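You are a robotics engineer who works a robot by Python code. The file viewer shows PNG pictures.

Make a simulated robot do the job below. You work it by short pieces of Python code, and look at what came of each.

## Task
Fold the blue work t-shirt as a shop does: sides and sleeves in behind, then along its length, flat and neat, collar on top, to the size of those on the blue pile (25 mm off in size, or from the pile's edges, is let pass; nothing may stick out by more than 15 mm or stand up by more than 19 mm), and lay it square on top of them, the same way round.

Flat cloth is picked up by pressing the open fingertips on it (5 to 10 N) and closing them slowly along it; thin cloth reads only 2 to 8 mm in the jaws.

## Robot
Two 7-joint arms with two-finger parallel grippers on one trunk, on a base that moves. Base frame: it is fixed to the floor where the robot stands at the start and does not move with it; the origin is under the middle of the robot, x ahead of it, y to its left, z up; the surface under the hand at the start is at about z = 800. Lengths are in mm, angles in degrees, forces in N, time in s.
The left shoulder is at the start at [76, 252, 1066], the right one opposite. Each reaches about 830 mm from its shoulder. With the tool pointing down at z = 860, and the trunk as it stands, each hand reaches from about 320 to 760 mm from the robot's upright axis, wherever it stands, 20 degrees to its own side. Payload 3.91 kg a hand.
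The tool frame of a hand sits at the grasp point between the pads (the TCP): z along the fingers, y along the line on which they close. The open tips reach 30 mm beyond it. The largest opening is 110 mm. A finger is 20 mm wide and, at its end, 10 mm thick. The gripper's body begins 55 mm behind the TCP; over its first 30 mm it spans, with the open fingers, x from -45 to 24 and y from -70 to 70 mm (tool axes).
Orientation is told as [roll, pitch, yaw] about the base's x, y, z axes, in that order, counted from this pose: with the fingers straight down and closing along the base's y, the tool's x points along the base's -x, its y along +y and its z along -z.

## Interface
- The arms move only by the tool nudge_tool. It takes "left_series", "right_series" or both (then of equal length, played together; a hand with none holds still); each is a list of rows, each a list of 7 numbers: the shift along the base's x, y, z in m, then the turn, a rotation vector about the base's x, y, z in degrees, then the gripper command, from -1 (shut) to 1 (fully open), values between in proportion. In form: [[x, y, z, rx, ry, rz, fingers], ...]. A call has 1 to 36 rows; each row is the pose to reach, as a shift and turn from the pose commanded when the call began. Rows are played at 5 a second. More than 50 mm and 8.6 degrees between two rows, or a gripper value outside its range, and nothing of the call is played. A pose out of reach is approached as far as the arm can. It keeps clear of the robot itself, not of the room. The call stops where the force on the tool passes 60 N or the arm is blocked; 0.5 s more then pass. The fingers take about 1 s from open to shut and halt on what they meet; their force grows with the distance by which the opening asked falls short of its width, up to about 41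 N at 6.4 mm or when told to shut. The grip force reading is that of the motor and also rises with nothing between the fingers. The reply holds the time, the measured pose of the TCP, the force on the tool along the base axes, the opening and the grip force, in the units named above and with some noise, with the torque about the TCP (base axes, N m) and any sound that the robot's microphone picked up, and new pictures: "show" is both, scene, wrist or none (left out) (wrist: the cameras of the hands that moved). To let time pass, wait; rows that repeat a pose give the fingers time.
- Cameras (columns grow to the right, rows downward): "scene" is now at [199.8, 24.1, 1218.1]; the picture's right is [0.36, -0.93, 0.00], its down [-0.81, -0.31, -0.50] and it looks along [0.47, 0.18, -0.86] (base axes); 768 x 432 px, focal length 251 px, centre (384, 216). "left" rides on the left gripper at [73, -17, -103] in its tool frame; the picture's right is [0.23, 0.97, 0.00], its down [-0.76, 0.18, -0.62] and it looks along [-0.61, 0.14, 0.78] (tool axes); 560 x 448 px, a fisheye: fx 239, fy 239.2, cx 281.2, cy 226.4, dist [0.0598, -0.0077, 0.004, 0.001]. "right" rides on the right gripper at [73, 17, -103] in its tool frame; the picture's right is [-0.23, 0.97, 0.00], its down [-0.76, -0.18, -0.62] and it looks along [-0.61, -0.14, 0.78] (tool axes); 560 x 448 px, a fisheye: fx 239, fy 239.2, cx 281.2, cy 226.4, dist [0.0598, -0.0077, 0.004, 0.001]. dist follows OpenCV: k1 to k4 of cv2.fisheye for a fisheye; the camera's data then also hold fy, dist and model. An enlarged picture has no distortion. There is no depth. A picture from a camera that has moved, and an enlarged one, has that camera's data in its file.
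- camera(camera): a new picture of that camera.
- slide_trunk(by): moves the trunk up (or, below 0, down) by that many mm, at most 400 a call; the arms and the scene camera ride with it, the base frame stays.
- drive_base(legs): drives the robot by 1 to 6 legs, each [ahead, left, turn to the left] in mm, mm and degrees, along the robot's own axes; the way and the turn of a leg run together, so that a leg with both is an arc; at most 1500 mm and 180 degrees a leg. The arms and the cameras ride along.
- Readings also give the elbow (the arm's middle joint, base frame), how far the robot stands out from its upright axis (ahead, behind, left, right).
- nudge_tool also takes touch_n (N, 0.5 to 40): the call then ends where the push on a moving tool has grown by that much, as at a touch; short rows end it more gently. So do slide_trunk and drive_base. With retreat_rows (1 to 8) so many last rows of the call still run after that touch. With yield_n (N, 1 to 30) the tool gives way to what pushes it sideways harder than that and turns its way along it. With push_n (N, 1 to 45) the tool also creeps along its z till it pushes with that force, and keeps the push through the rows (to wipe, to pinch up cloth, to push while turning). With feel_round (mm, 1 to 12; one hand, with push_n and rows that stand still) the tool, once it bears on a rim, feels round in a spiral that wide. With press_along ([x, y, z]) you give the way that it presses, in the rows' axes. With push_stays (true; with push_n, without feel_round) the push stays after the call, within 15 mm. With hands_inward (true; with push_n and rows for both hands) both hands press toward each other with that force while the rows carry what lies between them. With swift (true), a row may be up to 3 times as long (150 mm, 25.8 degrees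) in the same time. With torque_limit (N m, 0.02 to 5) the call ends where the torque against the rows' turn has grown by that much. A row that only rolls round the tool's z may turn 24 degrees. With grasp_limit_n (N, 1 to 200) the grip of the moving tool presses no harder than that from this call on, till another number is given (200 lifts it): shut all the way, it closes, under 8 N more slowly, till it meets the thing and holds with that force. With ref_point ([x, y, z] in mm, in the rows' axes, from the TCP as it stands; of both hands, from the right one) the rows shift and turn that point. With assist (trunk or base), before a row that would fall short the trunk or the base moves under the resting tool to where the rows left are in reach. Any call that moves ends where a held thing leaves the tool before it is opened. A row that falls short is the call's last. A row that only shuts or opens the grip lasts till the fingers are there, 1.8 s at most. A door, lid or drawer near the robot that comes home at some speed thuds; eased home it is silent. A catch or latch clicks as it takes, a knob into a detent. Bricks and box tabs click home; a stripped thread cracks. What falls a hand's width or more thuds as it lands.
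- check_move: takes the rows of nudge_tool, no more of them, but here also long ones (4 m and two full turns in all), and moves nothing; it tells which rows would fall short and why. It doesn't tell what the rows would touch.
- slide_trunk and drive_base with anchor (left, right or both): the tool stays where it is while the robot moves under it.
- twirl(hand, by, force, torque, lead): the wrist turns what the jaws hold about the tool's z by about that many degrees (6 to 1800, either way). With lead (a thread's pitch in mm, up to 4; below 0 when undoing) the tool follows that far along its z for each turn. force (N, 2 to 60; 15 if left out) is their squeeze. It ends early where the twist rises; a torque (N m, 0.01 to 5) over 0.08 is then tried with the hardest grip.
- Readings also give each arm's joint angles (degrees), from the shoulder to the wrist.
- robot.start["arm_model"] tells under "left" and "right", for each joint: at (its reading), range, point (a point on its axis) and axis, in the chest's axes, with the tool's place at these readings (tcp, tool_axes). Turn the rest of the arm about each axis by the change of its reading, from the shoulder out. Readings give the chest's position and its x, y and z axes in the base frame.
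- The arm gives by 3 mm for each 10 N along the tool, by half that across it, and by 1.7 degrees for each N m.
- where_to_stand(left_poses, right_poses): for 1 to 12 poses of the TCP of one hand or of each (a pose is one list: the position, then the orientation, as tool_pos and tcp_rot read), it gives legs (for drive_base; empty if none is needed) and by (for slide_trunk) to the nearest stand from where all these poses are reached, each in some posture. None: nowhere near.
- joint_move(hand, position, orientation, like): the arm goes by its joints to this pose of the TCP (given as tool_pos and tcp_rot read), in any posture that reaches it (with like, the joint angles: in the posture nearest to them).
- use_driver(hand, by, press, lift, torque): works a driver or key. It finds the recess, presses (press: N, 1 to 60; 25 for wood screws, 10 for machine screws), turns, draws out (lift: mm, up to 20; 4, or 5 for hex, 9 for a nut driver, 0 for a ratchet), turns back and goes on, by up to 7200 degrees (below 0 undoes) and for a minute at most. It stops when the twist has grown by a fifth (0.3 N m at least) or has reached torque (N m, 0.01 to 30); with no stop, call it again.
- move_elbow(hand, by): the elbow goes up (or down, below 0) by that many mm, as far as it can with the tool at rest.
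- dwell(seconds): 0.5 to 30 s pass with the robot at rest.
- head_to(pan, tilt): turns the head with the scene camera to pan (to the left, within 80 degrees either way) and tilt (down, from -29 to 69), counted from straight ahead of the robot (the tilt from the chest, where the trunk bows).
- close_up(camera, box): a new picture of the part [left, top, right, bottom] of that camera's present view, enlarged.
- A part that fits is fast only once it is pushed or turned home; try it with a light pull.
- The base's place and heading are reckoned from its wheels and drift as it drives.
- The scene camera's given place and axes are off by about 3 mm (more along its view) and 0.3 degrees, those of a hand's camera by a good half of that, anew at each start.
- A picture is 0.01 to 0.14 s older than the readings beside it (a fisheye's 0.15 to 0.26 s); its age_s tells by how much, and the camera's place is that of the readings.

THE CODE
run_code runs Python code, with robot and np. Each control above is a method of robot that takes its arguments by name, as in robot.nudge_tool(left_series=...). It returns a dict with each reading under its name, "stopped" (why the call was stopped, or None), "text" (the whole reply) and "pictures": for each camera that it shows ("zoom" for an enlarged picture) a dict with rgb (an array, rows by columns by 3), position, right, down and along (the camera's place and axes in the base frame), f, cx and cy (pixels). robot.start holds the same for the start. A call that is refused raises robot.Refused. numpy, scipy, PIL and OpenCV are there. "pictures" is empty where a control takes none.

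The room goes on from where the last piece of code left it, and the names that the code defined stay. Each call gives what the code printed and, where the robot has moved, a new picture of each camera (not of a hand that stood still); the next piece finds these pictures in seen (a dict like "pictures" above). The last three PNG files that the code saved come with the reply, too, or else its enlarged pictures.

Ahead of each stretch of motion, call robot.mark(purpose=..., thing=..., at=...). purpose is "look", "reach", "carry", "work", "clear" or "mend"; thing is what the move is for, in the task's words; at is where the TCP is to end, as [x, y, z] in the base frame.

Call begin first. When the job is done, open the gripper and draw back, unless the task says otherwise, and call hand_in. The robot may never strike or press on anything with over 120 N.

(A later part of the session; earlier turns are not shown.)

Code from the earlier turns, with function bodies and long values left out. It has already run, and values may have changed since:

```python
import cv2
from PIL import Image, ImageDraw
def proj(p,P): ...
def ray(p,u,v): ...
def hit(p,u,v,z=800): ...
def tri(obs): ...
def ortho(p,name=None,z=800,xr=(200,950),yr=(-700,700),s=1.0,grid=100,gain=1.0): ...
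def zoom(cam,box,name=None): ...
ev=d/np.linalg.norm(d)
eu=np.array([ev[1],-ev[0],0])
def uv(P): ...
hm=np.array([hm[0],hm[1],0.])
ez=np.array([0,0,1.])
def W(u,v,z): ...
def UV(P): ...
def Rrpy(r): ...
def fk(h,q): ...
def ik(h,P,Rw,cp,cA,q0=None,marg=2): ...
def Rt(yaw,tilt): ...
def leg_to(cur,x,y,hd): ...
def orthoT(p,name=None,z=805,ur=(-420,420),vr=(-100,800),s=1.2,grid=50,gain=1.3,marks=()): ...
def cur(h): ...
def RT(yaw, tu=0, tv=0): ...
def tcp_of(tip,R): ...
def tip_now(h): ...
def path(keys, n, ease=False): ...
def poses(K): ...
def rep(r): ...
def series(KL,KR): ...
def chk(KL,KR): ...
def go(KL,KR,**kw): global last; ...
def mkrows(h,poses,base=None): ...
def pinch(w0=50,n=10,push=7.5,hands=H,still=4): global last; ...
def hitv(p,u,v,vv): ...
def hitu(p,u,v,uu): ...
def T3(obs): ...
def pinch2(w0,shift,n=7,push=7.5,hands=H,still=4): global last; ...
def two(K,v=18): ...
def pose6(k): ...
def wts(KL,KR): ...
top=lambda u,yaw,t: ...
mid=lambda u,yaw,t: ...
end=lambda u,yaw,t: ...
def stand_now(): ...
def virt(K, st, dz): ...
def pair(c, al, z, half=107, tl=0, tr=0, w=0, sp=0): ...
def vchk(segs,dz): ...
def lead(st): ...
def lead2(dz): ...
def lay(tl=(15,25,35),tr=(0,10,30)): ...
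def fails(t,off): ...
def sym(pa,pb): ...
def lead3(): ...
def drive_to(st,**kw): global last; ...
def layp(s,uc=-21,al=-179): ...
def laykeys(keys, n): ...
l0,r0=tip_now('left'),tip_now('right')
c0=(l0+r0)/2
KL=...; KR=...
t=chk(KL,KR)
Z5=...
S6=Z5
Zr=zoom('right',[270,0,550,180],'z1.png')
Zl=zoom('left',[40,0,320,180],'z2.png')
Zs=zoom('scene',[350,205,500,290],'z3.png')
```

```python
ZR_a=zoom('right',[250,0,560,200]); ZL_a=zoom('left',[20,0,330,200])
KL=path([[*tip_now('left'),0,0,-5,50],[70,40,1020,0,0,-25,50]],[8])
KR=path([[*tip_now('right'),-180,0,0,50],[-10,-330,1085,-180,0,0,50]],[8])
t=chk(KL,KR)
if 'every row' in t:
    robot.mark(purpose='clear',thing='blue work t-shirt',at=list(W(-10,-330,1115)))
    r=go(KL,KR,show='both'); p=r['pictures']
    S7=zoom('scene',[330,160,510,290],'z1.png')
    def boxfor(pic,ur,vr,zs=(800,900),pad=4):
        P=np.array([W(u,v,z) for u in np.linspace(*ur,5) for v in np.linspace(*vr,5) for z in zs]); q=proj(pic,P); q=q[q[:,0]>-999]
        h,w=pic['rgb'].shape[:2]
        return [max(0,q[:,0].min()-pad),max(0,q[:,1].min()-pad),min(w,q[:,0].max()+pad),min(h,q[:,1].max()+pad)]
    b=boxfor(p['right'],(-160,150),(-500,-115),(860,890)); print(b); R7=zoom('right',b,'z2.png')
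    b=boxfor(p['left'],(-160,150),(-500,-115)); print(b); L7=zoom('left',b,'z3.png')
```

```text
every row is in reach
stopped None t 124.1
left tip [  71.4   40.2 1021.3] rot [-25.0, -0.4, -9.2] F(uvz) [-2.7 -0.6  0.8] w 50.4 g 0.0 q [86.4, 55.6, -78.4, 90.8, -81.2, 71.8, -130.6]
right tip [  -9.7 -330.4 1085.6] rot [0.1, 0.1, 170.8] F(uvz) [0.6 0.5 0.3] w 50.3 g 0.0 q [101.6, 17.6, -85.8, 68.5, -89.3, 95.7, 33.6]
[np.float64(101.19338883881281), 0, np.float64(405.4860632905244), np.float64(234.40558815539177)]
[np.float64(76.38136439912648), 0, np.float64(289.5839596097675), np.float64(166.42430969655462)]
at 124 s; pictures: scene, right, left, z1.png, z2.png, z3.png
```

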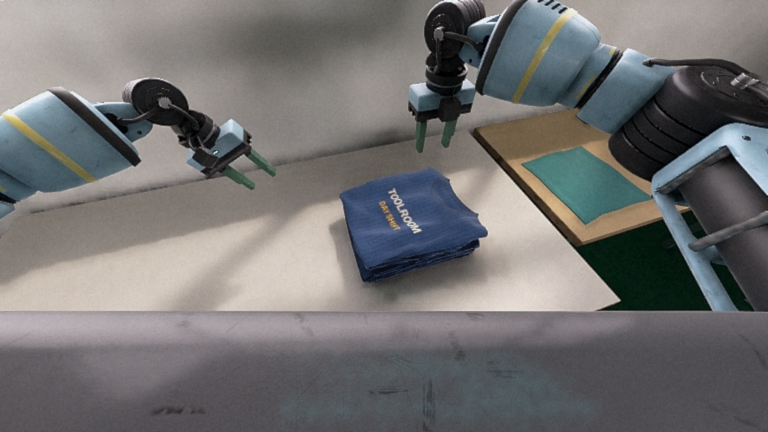

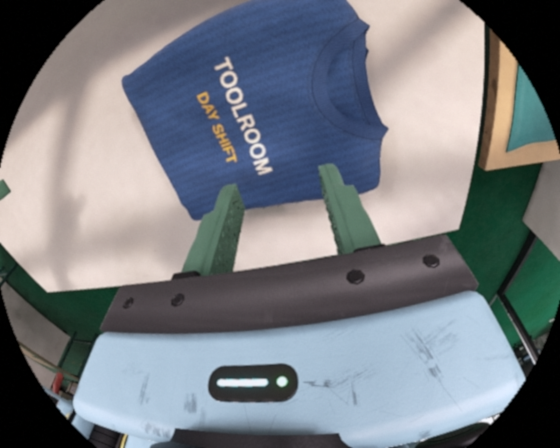

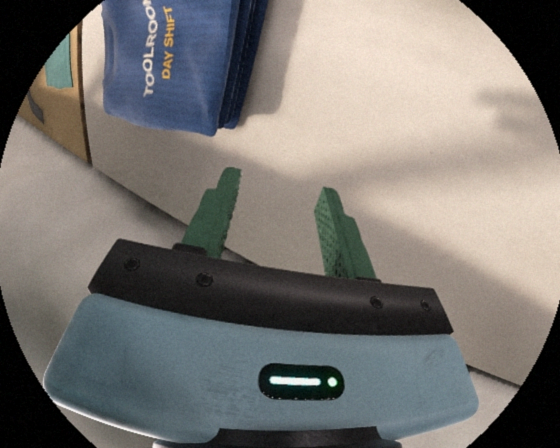

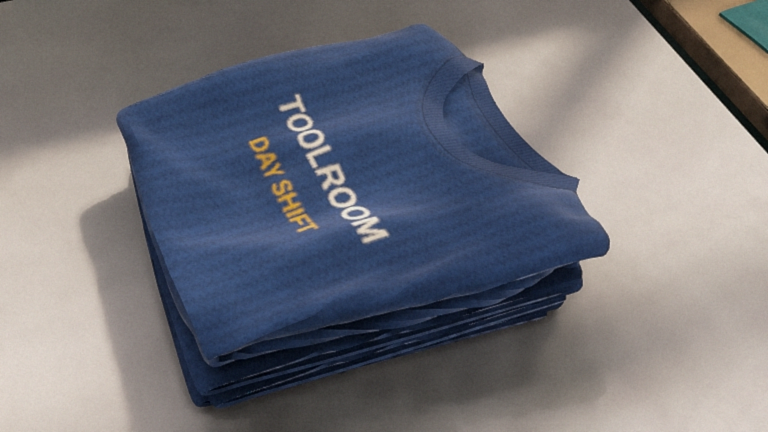

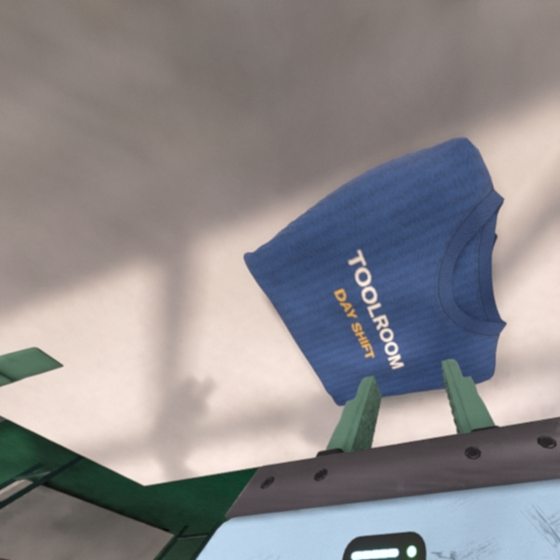

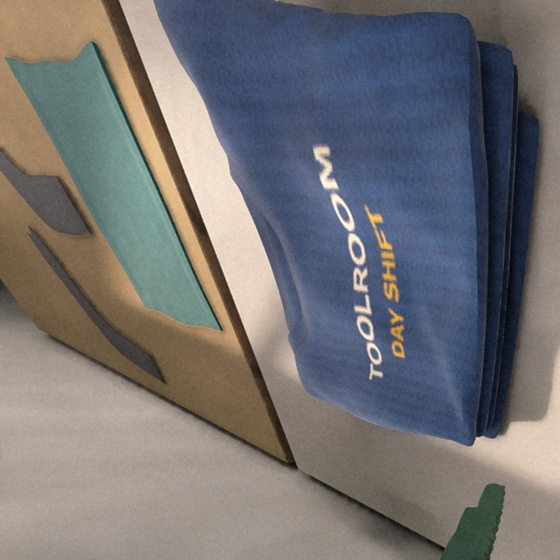

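```python
UR=(-190,180); VR=(-520,-100); SC=2.0
def grid(z,ur=UR,vr=VR,s=SC):
    us=np.arange(ur[1],ur[0],-1/s); vs=np.arange(vr[1],vr[0],-1/s); U,V=np.meshgrid(us,vs,indexing='ij')
    return U,V,hm+U[...,None]*eu+V[...,None]*ev+(np.zeros_like(U)+z)[...,None]*ez
def tiles(cam,pic,size,z=880):
    q=proj(pic,grid(z,s=0.1)[2].reshape(-1,3)); q=q[q[:,0]>-999]; h,w=pic['rgb'].shape[:2]
    x0,x1=max(0,q[:,0].min()),min(w,q[:,0].max()); y0,y1=max(0,q[:,1].min()),min(h,q[:,1].max())
    sx,sy=size; out=[]
    for x in np.linspace(x0,max(x0,x1-sx),int(np.ceil((x1-x0)/sx*1.1))):
        for y in np.linspace(y0,max(y0,y1-sy),int(np.ceil((y1-y0)/sy*1.1))):
            try: out.append(zoom(cam,[x,y,min(w,x+sx),min(h,y+sy)]))
            except Exception as e: print(e)
    return out
def mosaic(T,z):
    U,V,P=grid(z); acc=np.zeros(U.shape+(3,)); best=np.zeros(U.shape)
    for p in T:
        q=proj(p,P).astype(np.float32); h,w=p['rgb'].shape[:2]
        m=np.minimum(np.minimum(q[...,0],w-1-q[...,0]),np.minimum(q[...,1],h-1-q[...,1])); m=np.clip(m,0,40)**2*p['f']
        acc+=cv2.remap(p['rgb'],q[...,0],q[...,1],cv2.INTER_LINEAR)*m[...,None]; best+=m
    return (acc/np.maximum(best,1e-6)[...,None]).astype(np.float32)
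TS=tiles('scene',seen['scene'],(128,72)); TR=tiles('right',seen['right'],(120,120)); TL=tiles('left',seen['left'],(110,110))
print(len(TS),len(TR),len(TL),[UV(t[0]['position']) for t in (TS,TR,TL)])
def show(im,name,gain=1.4,step=20,extra=None):
    I=Image.fromarray(np.clip(im*gain,0,255).astype(np.uint8)); D=ImageDraw.Draw(I,'RGBA')
    for x in range(-180,181,step):
        D.line([(0,(UR[1]-x)*SC),(I.width,(UR[1]-x)*SC)],fill=(255,255,0,40)); D.text((2,(UR[1]-x)*SC),str(x),fill=(255,0,0))
    for y in range(-520,-99,step):
        D.line([((VR[1]-y)*SC,0),((VR[1]-y)*SC,I.height)],fill=(255,255,0,40)); D.text(((VR[1]-y)*SC+2,2),str(y),fill=(255,0,0))
    if extra: extra(D)
    I.save(name)
MS,MR,ML=[mosaic(T,880) for T in (TS,TR,TL)]
show(MS,'o1.png');show(MR,'o2.png',1.2);show(ML,'o3.png',1.2)
```

```text
4 9 4 [array([-414. ,  -92.9, 1430.9]), array([  62.6, -347.2, 1218.6]), array([  -2.6,   81.4, 1148.7])]
at 124 s; pictures: o1.png, o2.png, o3.png
```

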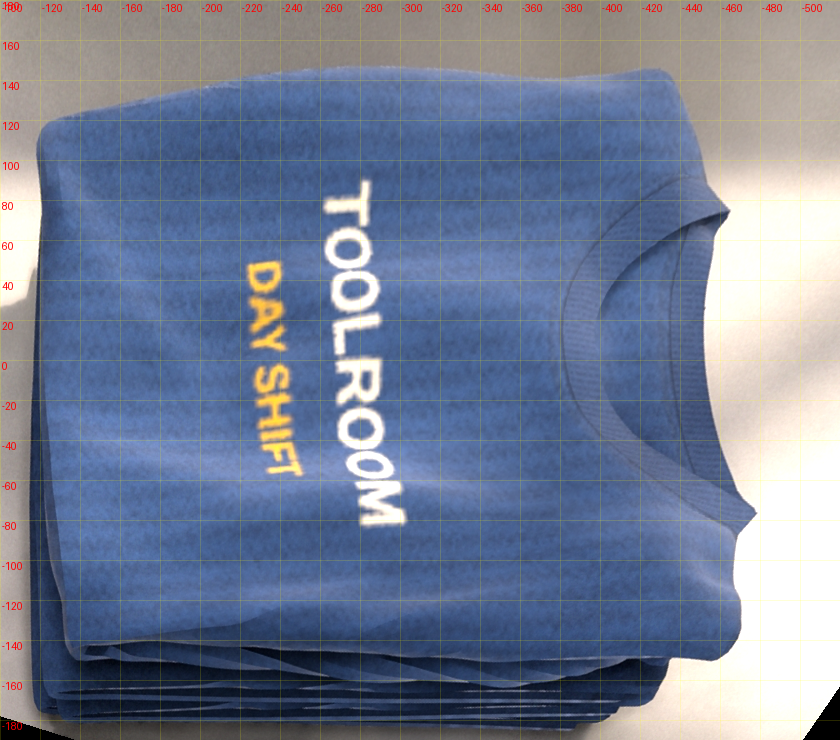

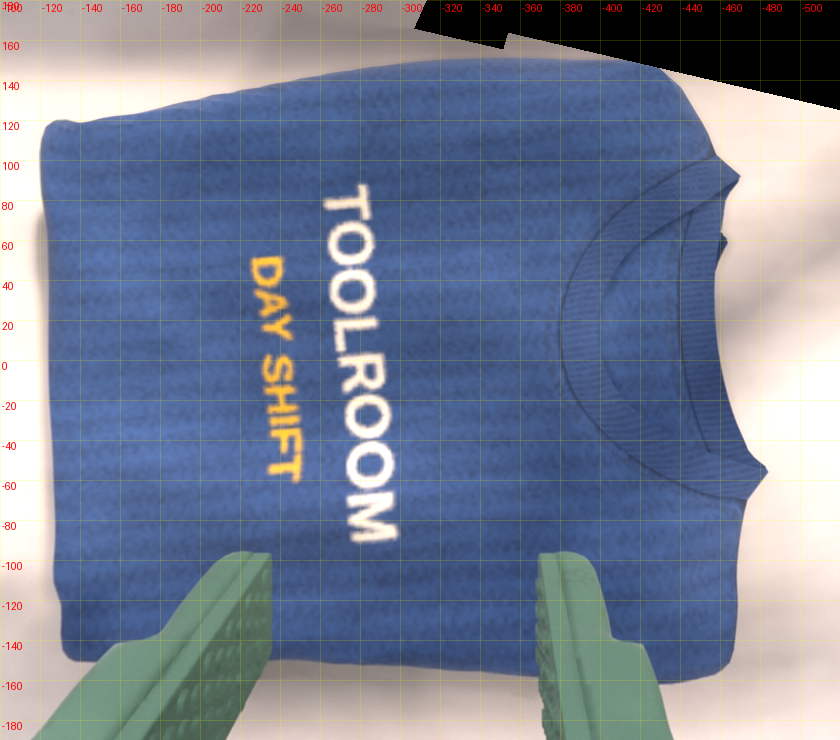

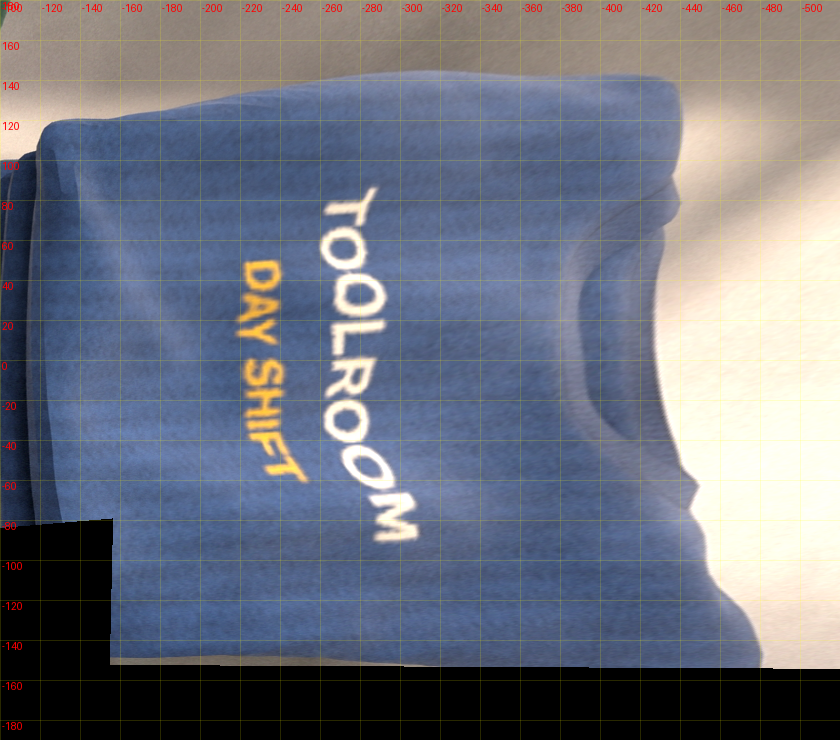

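```python
from scipy import ndimage as ndi
def hp(M):
    g=M.mean(-1); g=np.log(g+5); a=cv2.GaussianBlur(g,(0,0),1.3)-cv2.GaussianBlur(g,(0,0),7)
    return np.clip(a/(np.sqrt(cv2.GaussianBlur(a*a,(0,0),8))+1e-4),-3,3).astype(np.float32)
def sweep(TA,TB,zs,off=(0,0),sig=11):
    C=[]
    for z in zs:
        a=hp(mosaic(TA,z)); b=hp(mosaic(TB,z)); b=ndi.shift(b,(off[0]*SC,off[1]*SC),order=1)
        C.append(cv2.GaussianBlur(a*b,(0,0),sig))
    return np.array(C)
zs=np.arange(846,916,1.5)
AS=[hp(mosaic(TS,z)) for z in zs]; AR=[hp(mosaic(TR,z)) for z in zs]; AL=[hp(mosaic(TL,z)) for z in zs]
def vol(A,B,du,dv,sig=11): return np.array([cv2.GaussianBlur(a*np.roll(b,(du,dv),(0,1)),(0,0),sig) for a,b in zip(A,B)])
for nm,A,B in (('SR',AS,AR),('LR',AL,AR)):
    sc=[]
    for dv in range(-8,9,2):
        du=0 if nm=='SR' else dv; d2=dv if nm=='SR' else 0
        sc.append((dv,round(float(vol(A,B,du,d2)[:,120:540,80:640].max(0).mean()),3)))
    print(nm,sc)
```

```text
SR [(-8, 0.401), (-6, 0.41), (-4, 0.442), (-2, 0.504), (0, 0.576), (2, 0.585), (4, 0.511), (6, 0.439), (8, 0.413)]
LR [(-8, 0.289), (-6, 0.297), (-4, 0.318), (-2, 0.377), (0, 0.46), (2, 0.502), (4, 0.49), (6, 0.448), (8, 0.388)]
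at 124 s; pictures: none, as the robot has not moved
```

```python
def hmap(C,zs,M,name,thr=0.3,lo=855,hi=905):
    Z=zs[C.argmax(0)]; q=C.max(0); blue=(M[...,2]>M[...,0]*1.25)|(cv2.GaussianBlur((M[...,2]>M[...,0]*1.25).astype(np.float32),(0,0),12)>0.6)
    ok=(q>thr)&blue; Z=ndi.median_filter(Z,9)
    col=cv2.applyColorMap(np.clip((Z-lo)/(hi-lo)*255,0,255).astype(np.uint8),cv2.COLORMAP_JET)[...,::-1]*ok[...,None]
    def ex(D):
        for i in range(20,Z.shape[0],40):
            for j in range(20,Z.shape[1],40):
                if ok[i,j]: D.text((j-8,i-5),'%d'%Z[i,j],fill=(255,255,255))
    show(col*0.7,name,1,extra=ex); print('median',np.median(Z[ok]),np.percentile(Z[ok],[5,25,75,95,99])); return Z,ok
C1=vol(AS,AR,0,1); C2=vol(AL,AR,3,0); C3=vol(AS,AL,-3,1)
Z,ok=hmap(C1,zs,MR,'o1.png'); Z2_,ok2=hmap((C1+C2+C3)/3+0.1,zs,MR,'o2.png'); Z3_,ok3=hmap(C3,zs,ML,'o3.png')
```

```text
median 879.0 [858.  874.5 885.  897.  912. ]
median 879.0 [855.  873.  885.  894.  907.5]
median 880.5 [853.5 871.5 888.  909.  915. ]
at 124 s; pictures: o1.png, o2.png, o3.png
```

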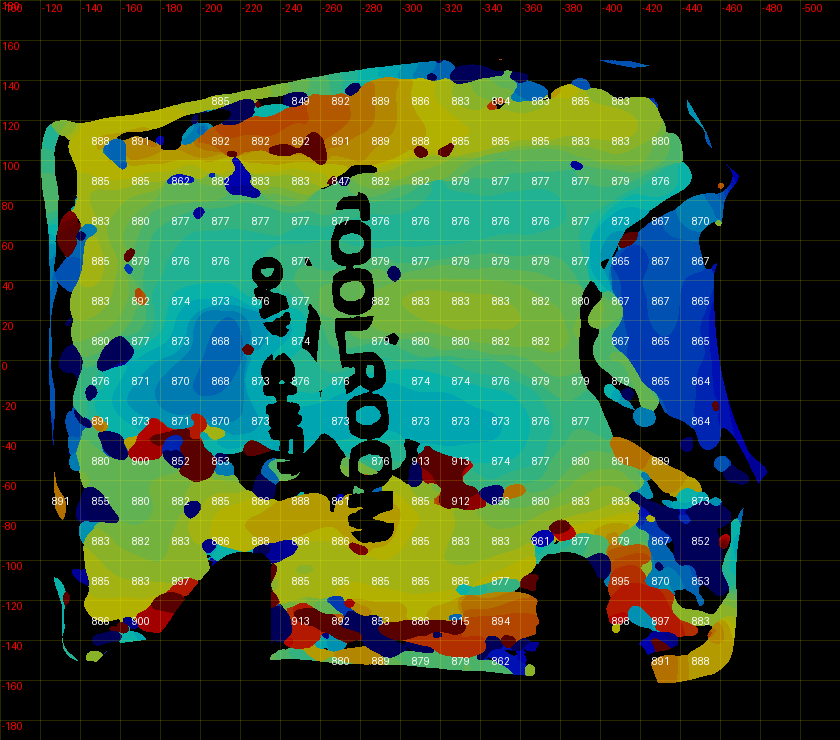

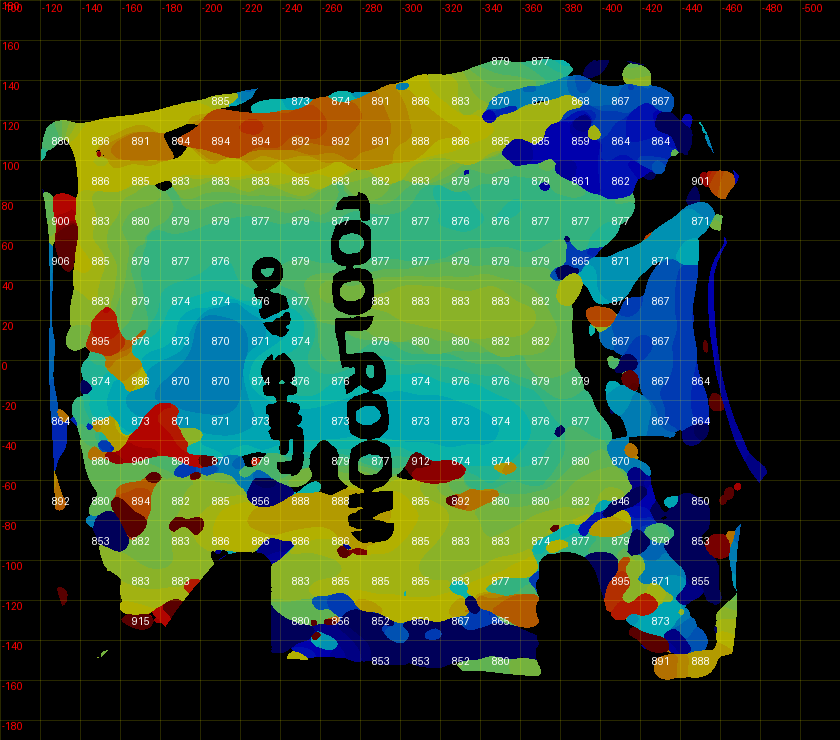

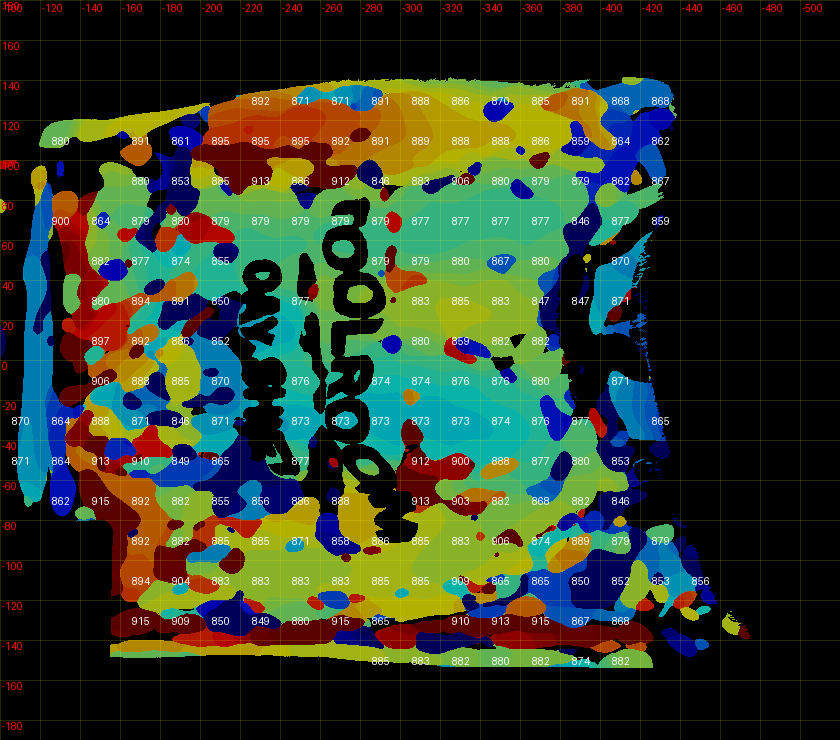

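```python
def zb(cam,box,name,g=1.8):
    p=zoom(cam,box); Image.fromarray(np.clip((p['rgb']/255.)**0.75*255*g/1.4,0,255).astype(np.uint8)).resize((p['rgb'].shape[1]*3//2,p['rgb'].shape[0]*3//2),Image.BICUBIC).save(name); return p
Na=zb('scene',[415,212,495,267],'z1.png'); Nb=zb('scene',[355,240,445,287],'z2.png'); Nc=zb('left',[150,20,280,150],'z3.png')
```

```text
at 124 s; pictures: z1.png, z2.png, z3.png
```

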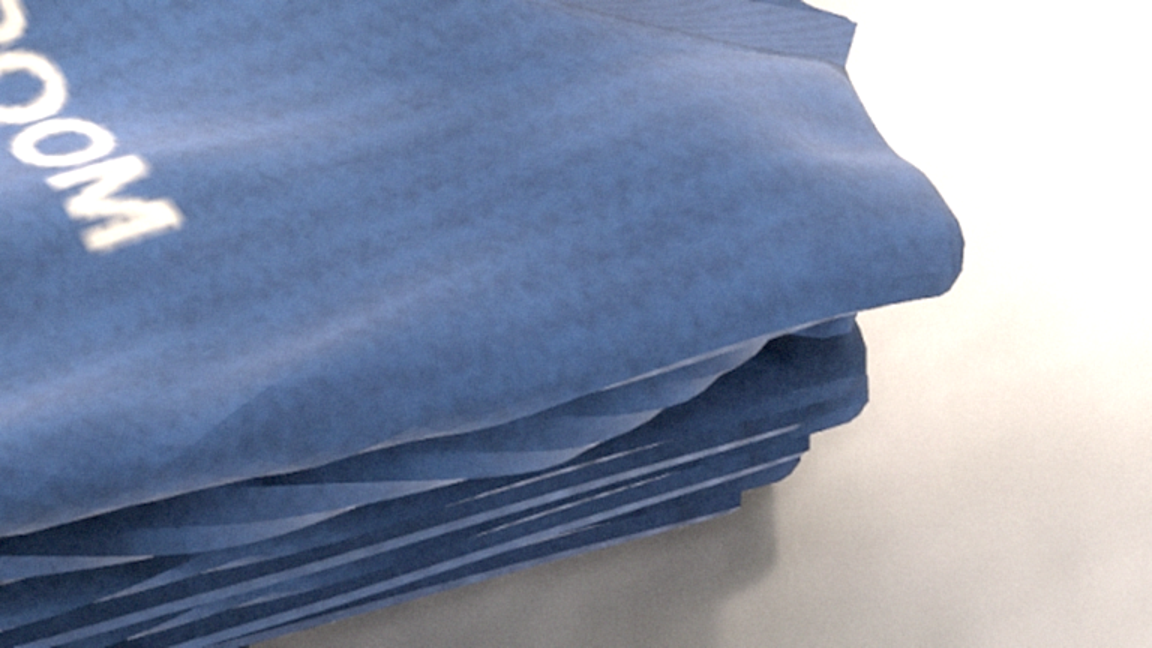

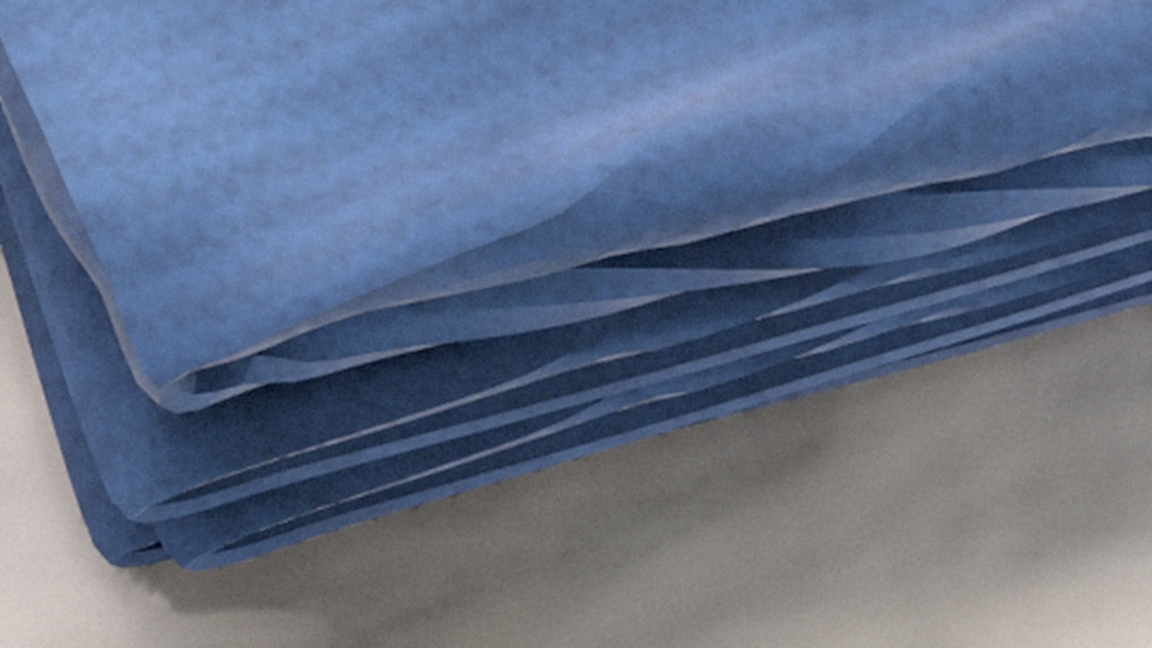

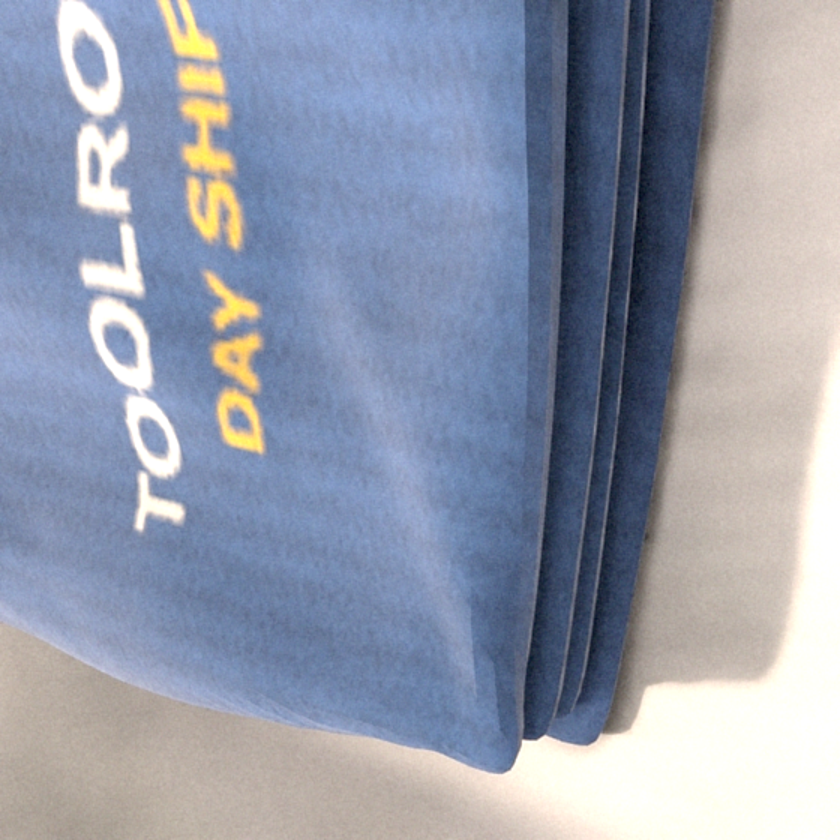

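```python
HL=[175,-345,864,0,15,0,100]; HR=[-182,-385,876,-180,0,0,100]
def up(k,dz,du=0): return [k[0]+du,k[1],k[2]+dz,*k[3:]]
for st in ([-495,-330,-15],[-490,-380,-12]):
    print(st,vchk([(st,[(up(HL,120,-20),up(HR,120)),(HL,HR),(up(HL,0,-55),up(HR,0,38))])],0))
```

```text
[-495, -330, -15] every row is in reach
[-490, -380, -12] every row is in reach
at 124 s; pictures: scene
```

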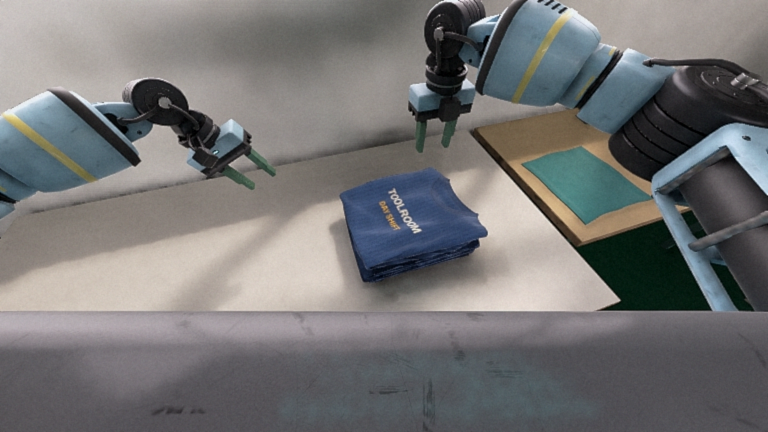

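```python
robot.mark(purpose='mend',thing='blue work t-shirt',at=list(W(168,-345,893)))
r=drive_to([-495,-330,-15])
Sx=zoom('scene',[250,170,450,312]); orthoT(Sx,'o1.png',z=880,ur=(-200,200),vr=(-540,-80),s=1.5,grid=20)
KL=path([[*tip_now('left'),2.6,1,-25,50],[165,-330,930,0,15,0,100],up(HL,18)],[8,3])
KR=path([[*tip_now('right'),-177.4,0,0,50],[-180,-400,950,-180,0,0,100],up(HR,18)],[8,3])
t=chk(KL,KR)
if 'every row' in t:
    r=go(KL,KR,show='both'); p=r['pictures']
    orthoT(p['left'],'o2.png',z=875,ur=(0,220),vr=(-540,-80),s=1.5,grid=20,gain=1)
    orthoT(p['right'],'o3.png',z=885,ur=(-220,0),vr=(-540,-80),s=1.5,grid=20,gain=1)
```

```text
leg [  81.2 -251.7    2.6]
stopped None t 127.2
left tip [  73.2 -199.4 1020.8] rot [-24.9, -0.4, -6.4] F(uvz) [-2.7 -0.1  1.2] w 50.4 g 0.1 q [86.4, 55.6, -78.5, 90.9, -81.2, 71.8, -130.5]
right tip [  10.  -572.7 1084.8] rot [0.1, 0.2, 173.6] F(uvz) [0.2 0.  0.1] w 50.3 g 0.0 q [101.6, 17.6, -85.9, 68.7, -89.4, 95.7, 33.8]
stand [-499.3 -329.1  -14.7]
every row is in reach
stopped None t 129.9
left tip [ 175.4 -344.5  882.5] rot [-0.1, -15.0, -9.3] F(uvz) [-1.9 -0.6  0.9] w 99.5 g 0.0 q [84.2, 10.1, -92.3, 42.1, -108.0, 66.4, -128.6]
right tip [-181.2 -384.8  894.1] rot [0.0, 0.3, 171.1] F(uvz) [0.3 0.1 0.1] w 100.2 g 0.0 q [82.6, 9.5, -98.7, 104.7, -108.5, 83.3, 82.7]
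at 130 s; pictures: scene, right, left, o1.png, o2.png, o3.png
```

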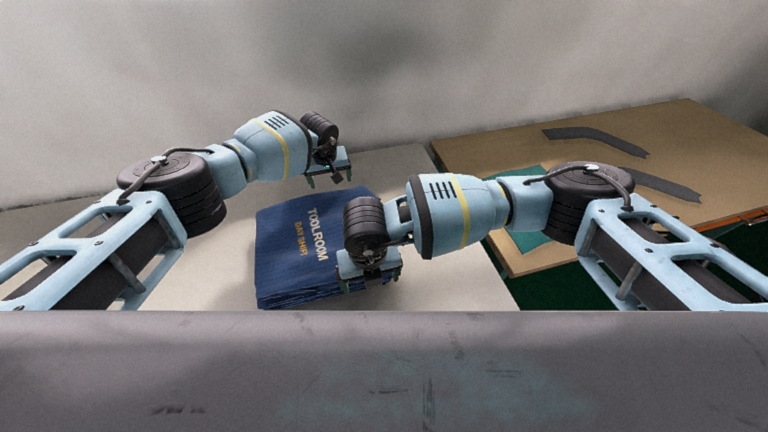

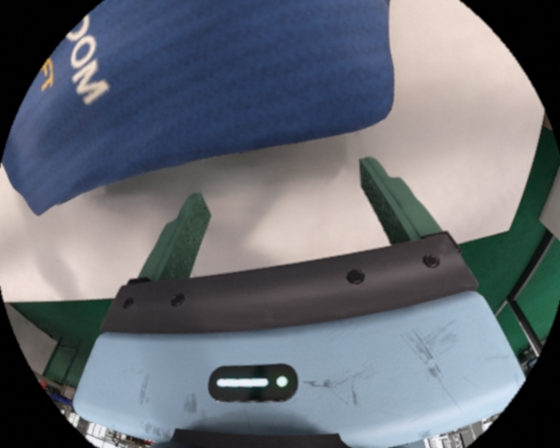

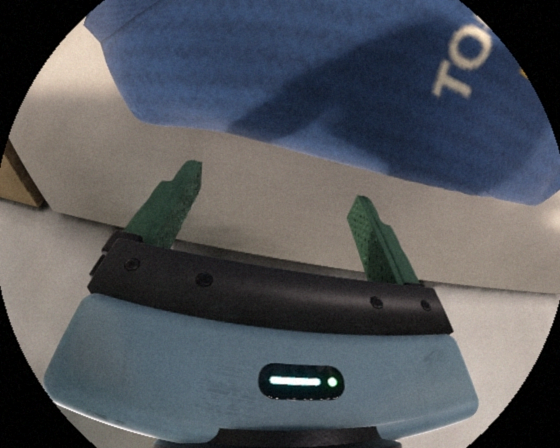

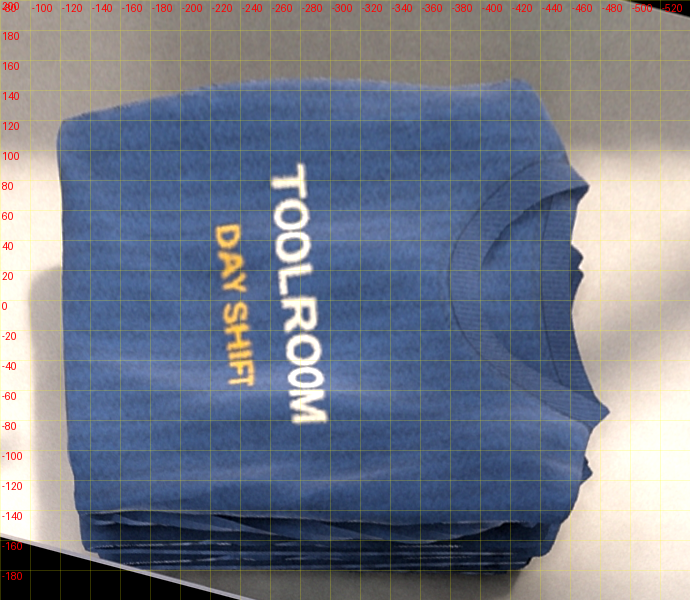

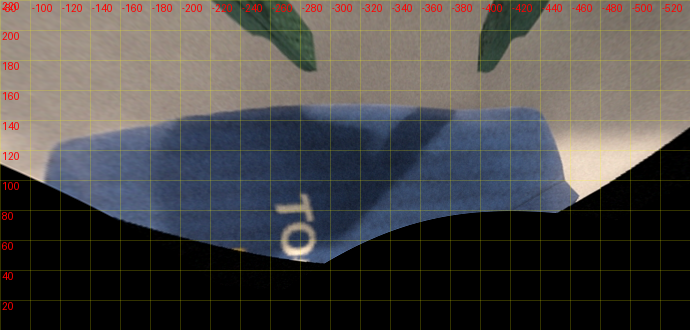

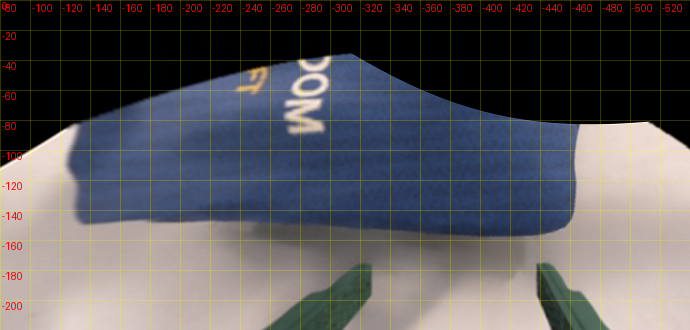

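```python
robot.mark(purpose='mend',thing='blue work t-shirt',at=list(W(114,-345,895)))
KL=path([[*tip_now('left'),0,15,0,100],up(HL,0,-5),up(HL,2,-54)],[2,12])
KR=path([[*tip_now('right'),-180,0,0,100],up(HR,0,5),up(HR,0,37)],[2,12])
r=go(KL,KR,show='both'); p=r['pictures']
Sx=zb('scene',[240,160,420,312],'z1.png')
```

```text
stopped None t 133.1
left tip [ 121.2 -344.7  866.2] rot [-0.4, -15.1, -8.6] F(uvz) [-0.1 -0.8  1.9] w 99.5 g 0.0 q [83.2, 17.9, -95.3, 63.2, -113.1, 67.7, -113.0]
right tip [-145.5 -384.9  875.9] rot [-0.2, -0.2, 170.6] F(uvz) [-0.   0.1  0.1] w 100.2 g 0.1 q [82.3, 7.3, -99.4, 95.2, -107.2, 80.4, 76.2]
at 133 s; pictures: scene, right, left, z1.png
```

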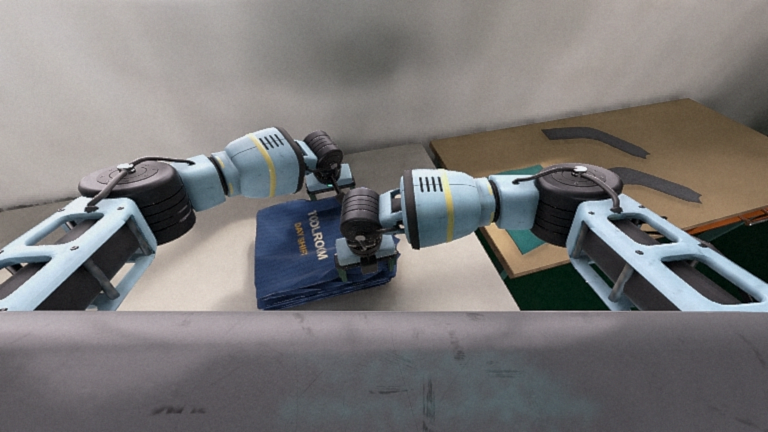

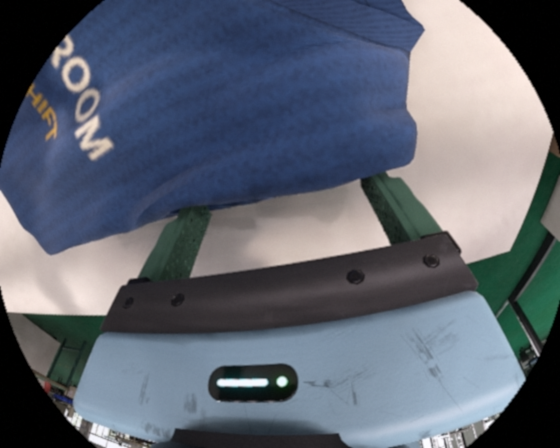

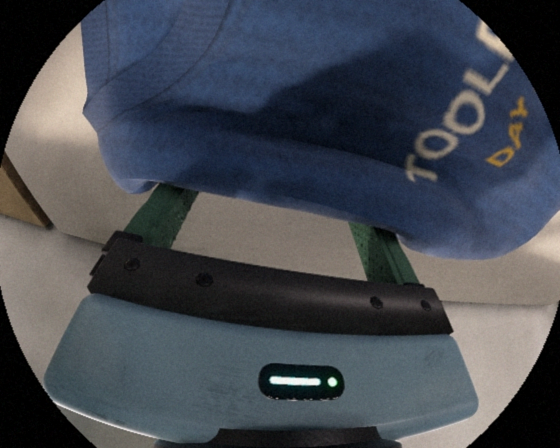

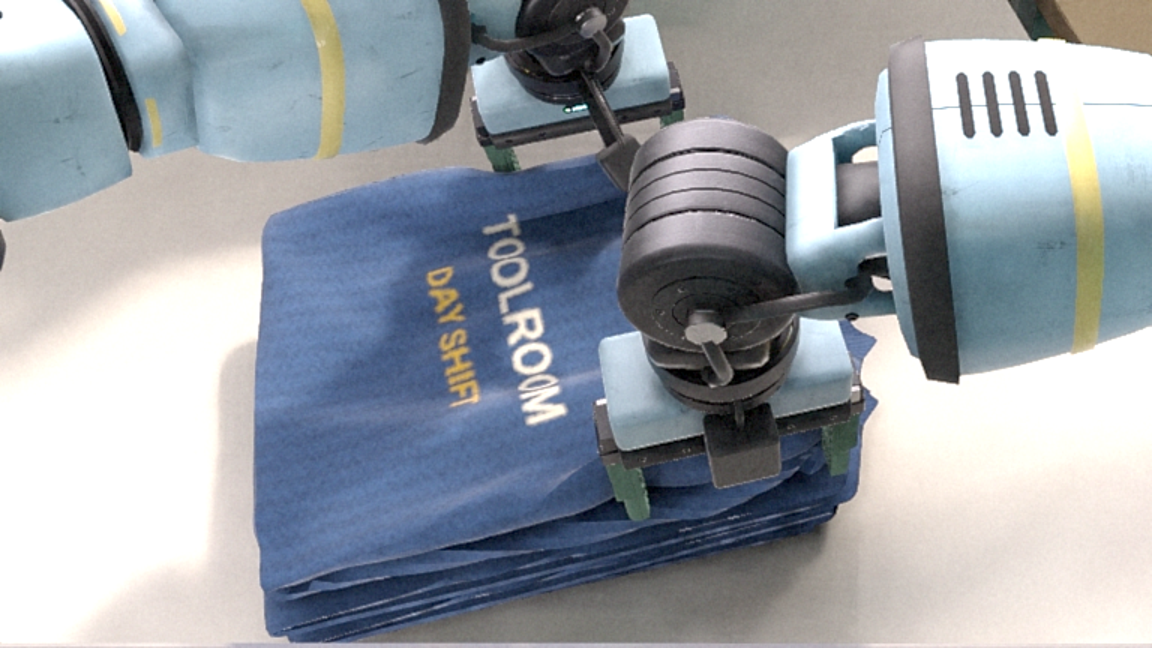

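```python
robot.mark(purpose='mend',thing='blue work t-shirt',at=list(W(170,-300,1030)))
KL=path([[*tip_now('left'),0,15,0,100],up(HL,4,-5),[178,-300,1010,0,15,0,100]],[5,5])
KR=path([[*tip_now('right'),-180,0,0,100],up(HR,2,5),[-150,-470,1010,-180,0,0,100]],[5,5])
t=chk(KL,KR)
r=go(KL,KR,show='both'); p=r['pictures']
def survey(tag=''):
    global TS,TR,TL,MS,MR,ML
    P={c:robot.camera(camera=c)['pictures'][c] for c in ('scene','left','right')}
    TS=tiles('scene',P['scene'],(128,72)); TR=tiles('right',P['right'],(130,130)); TL=tiles('left',P['left'],(130,130))
    print([UV(t[0]['position']) for t in (TS,TR,TL)])
    MS,MR,ML=[mosaic(T,880) for T in (TS,TR,TL)]
    show(MS,'o1.png');show(MR,'o2.png',1.2);show(ML,'o3.png',1.2)
survey()
```

```text
every row is in reach
stopped None t 135.6
left tip [ 176.3 -300.5 1009.2] rot [0.4, -14.7, -9.2] F(uvz) [-1.5 -0.8  0.6] w 99.5 g 0.1 q [95.5, 22.1, -90.1, 60.0, -104.0, 78.9, -126.0]
right tip [-150.5 -470.1 1009.7] rot [0.2, -0.2, 171.0] F(uvz) [ 0.1  0.  -0.3] w 100.2 g 0.1 q [94.1, 22.4, -89.3, 110.1, -94.2, 90.7, 72.8]
[array([-404.6, -355.5, 1430.7]), array([ -77.3, -486.3, 1142.3]), array([  71.7, -318.4, 1119.8])]
at 136 s; pictures: scene, right, left, o1.png, o2.png, o3.png
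```

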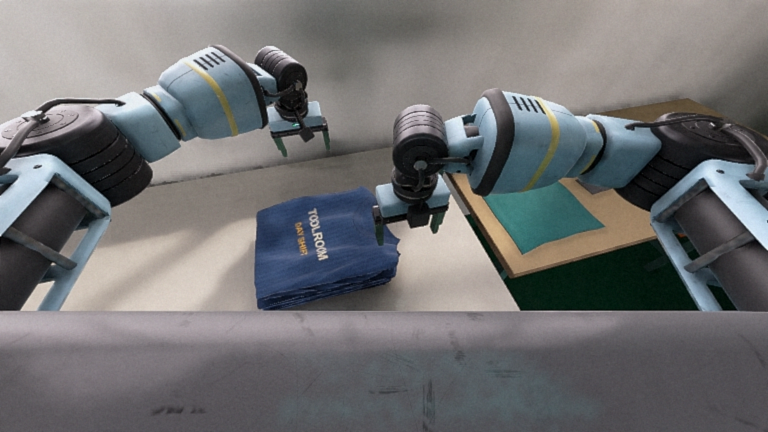

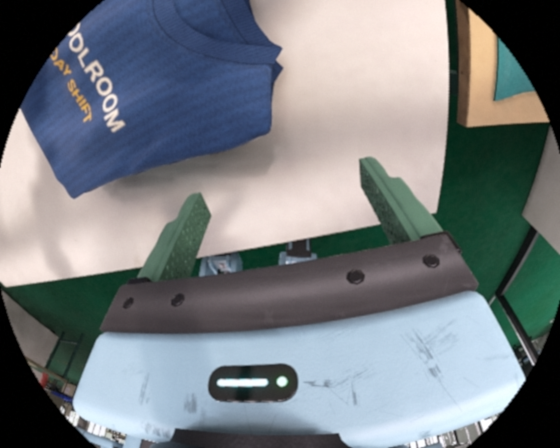

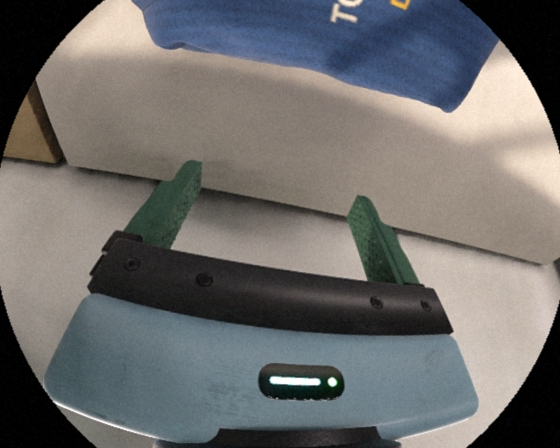

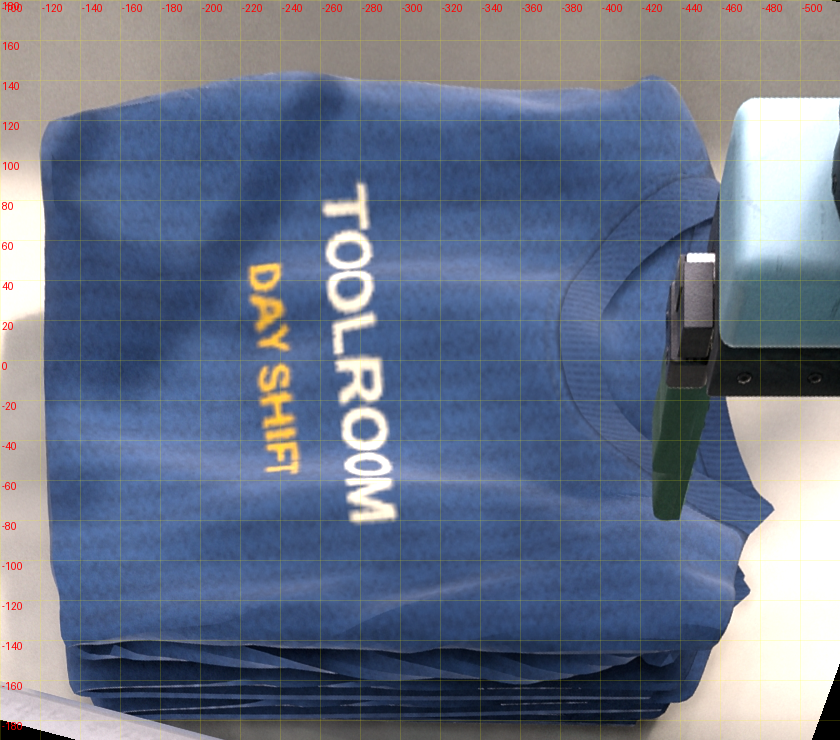

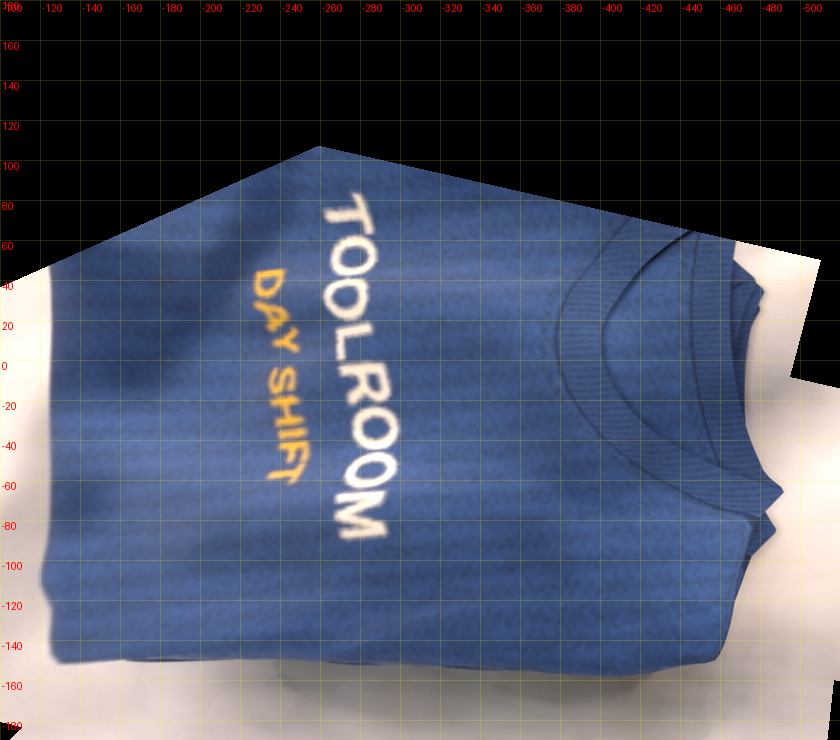

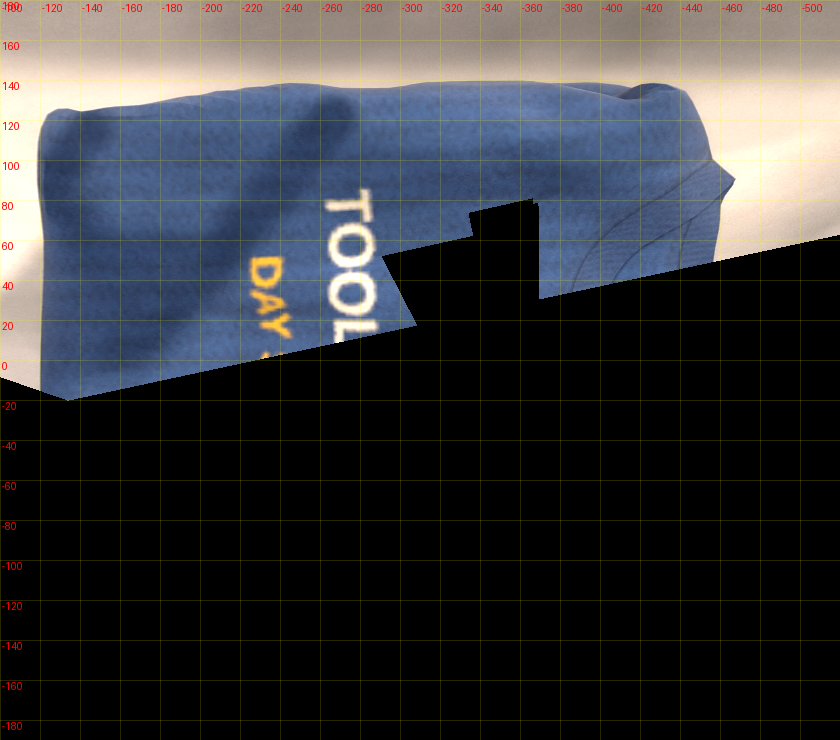

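```python
zs=np.arange(858,918,1.5)
def heights():
    global AS,AR,AL
    AS=[hp(mosaic(TS,z)) for z in zs]; AR=[hp(mosaic(TR,z)) for z in zs]; AL=[hp(mosaic(TL,z)) for z in zs]
    out={}
    for nm,A,B,reg in (('SR',AS,AR,np.s_[:,250:620,80:600]),('SL',AS,AL,np.s_[:,100:260,80:600])):
        sc={dv:float(vol(A,B,0,dv)[reg].max(0).mean()) for dv in range(-10,11,2)}; b=max(sc,key=sc.get); print(nm,b,round(sc[b],2))
        out[nm]=vol(A,B,0,b,sig=13)
    return out
Cs=heights()
hmap(Cs['SR'],zs,MR,'o1.png',lo=860,hi=910); hmap(Cs['SL'],zs,ML,'o2.png',lo=860,hi=910);
Na=zb('left',[110,0,330,110],'z1.png')
```

```text
SR -8 0.57
SL -2 0.42
median 886.5 [859.5 879.  891.  901.5 910.5]
median 879.0 [861.  874.5 886.5 907.5 913.5]
at 136 s; pictures: o1.png, o2.png, z1.png
```

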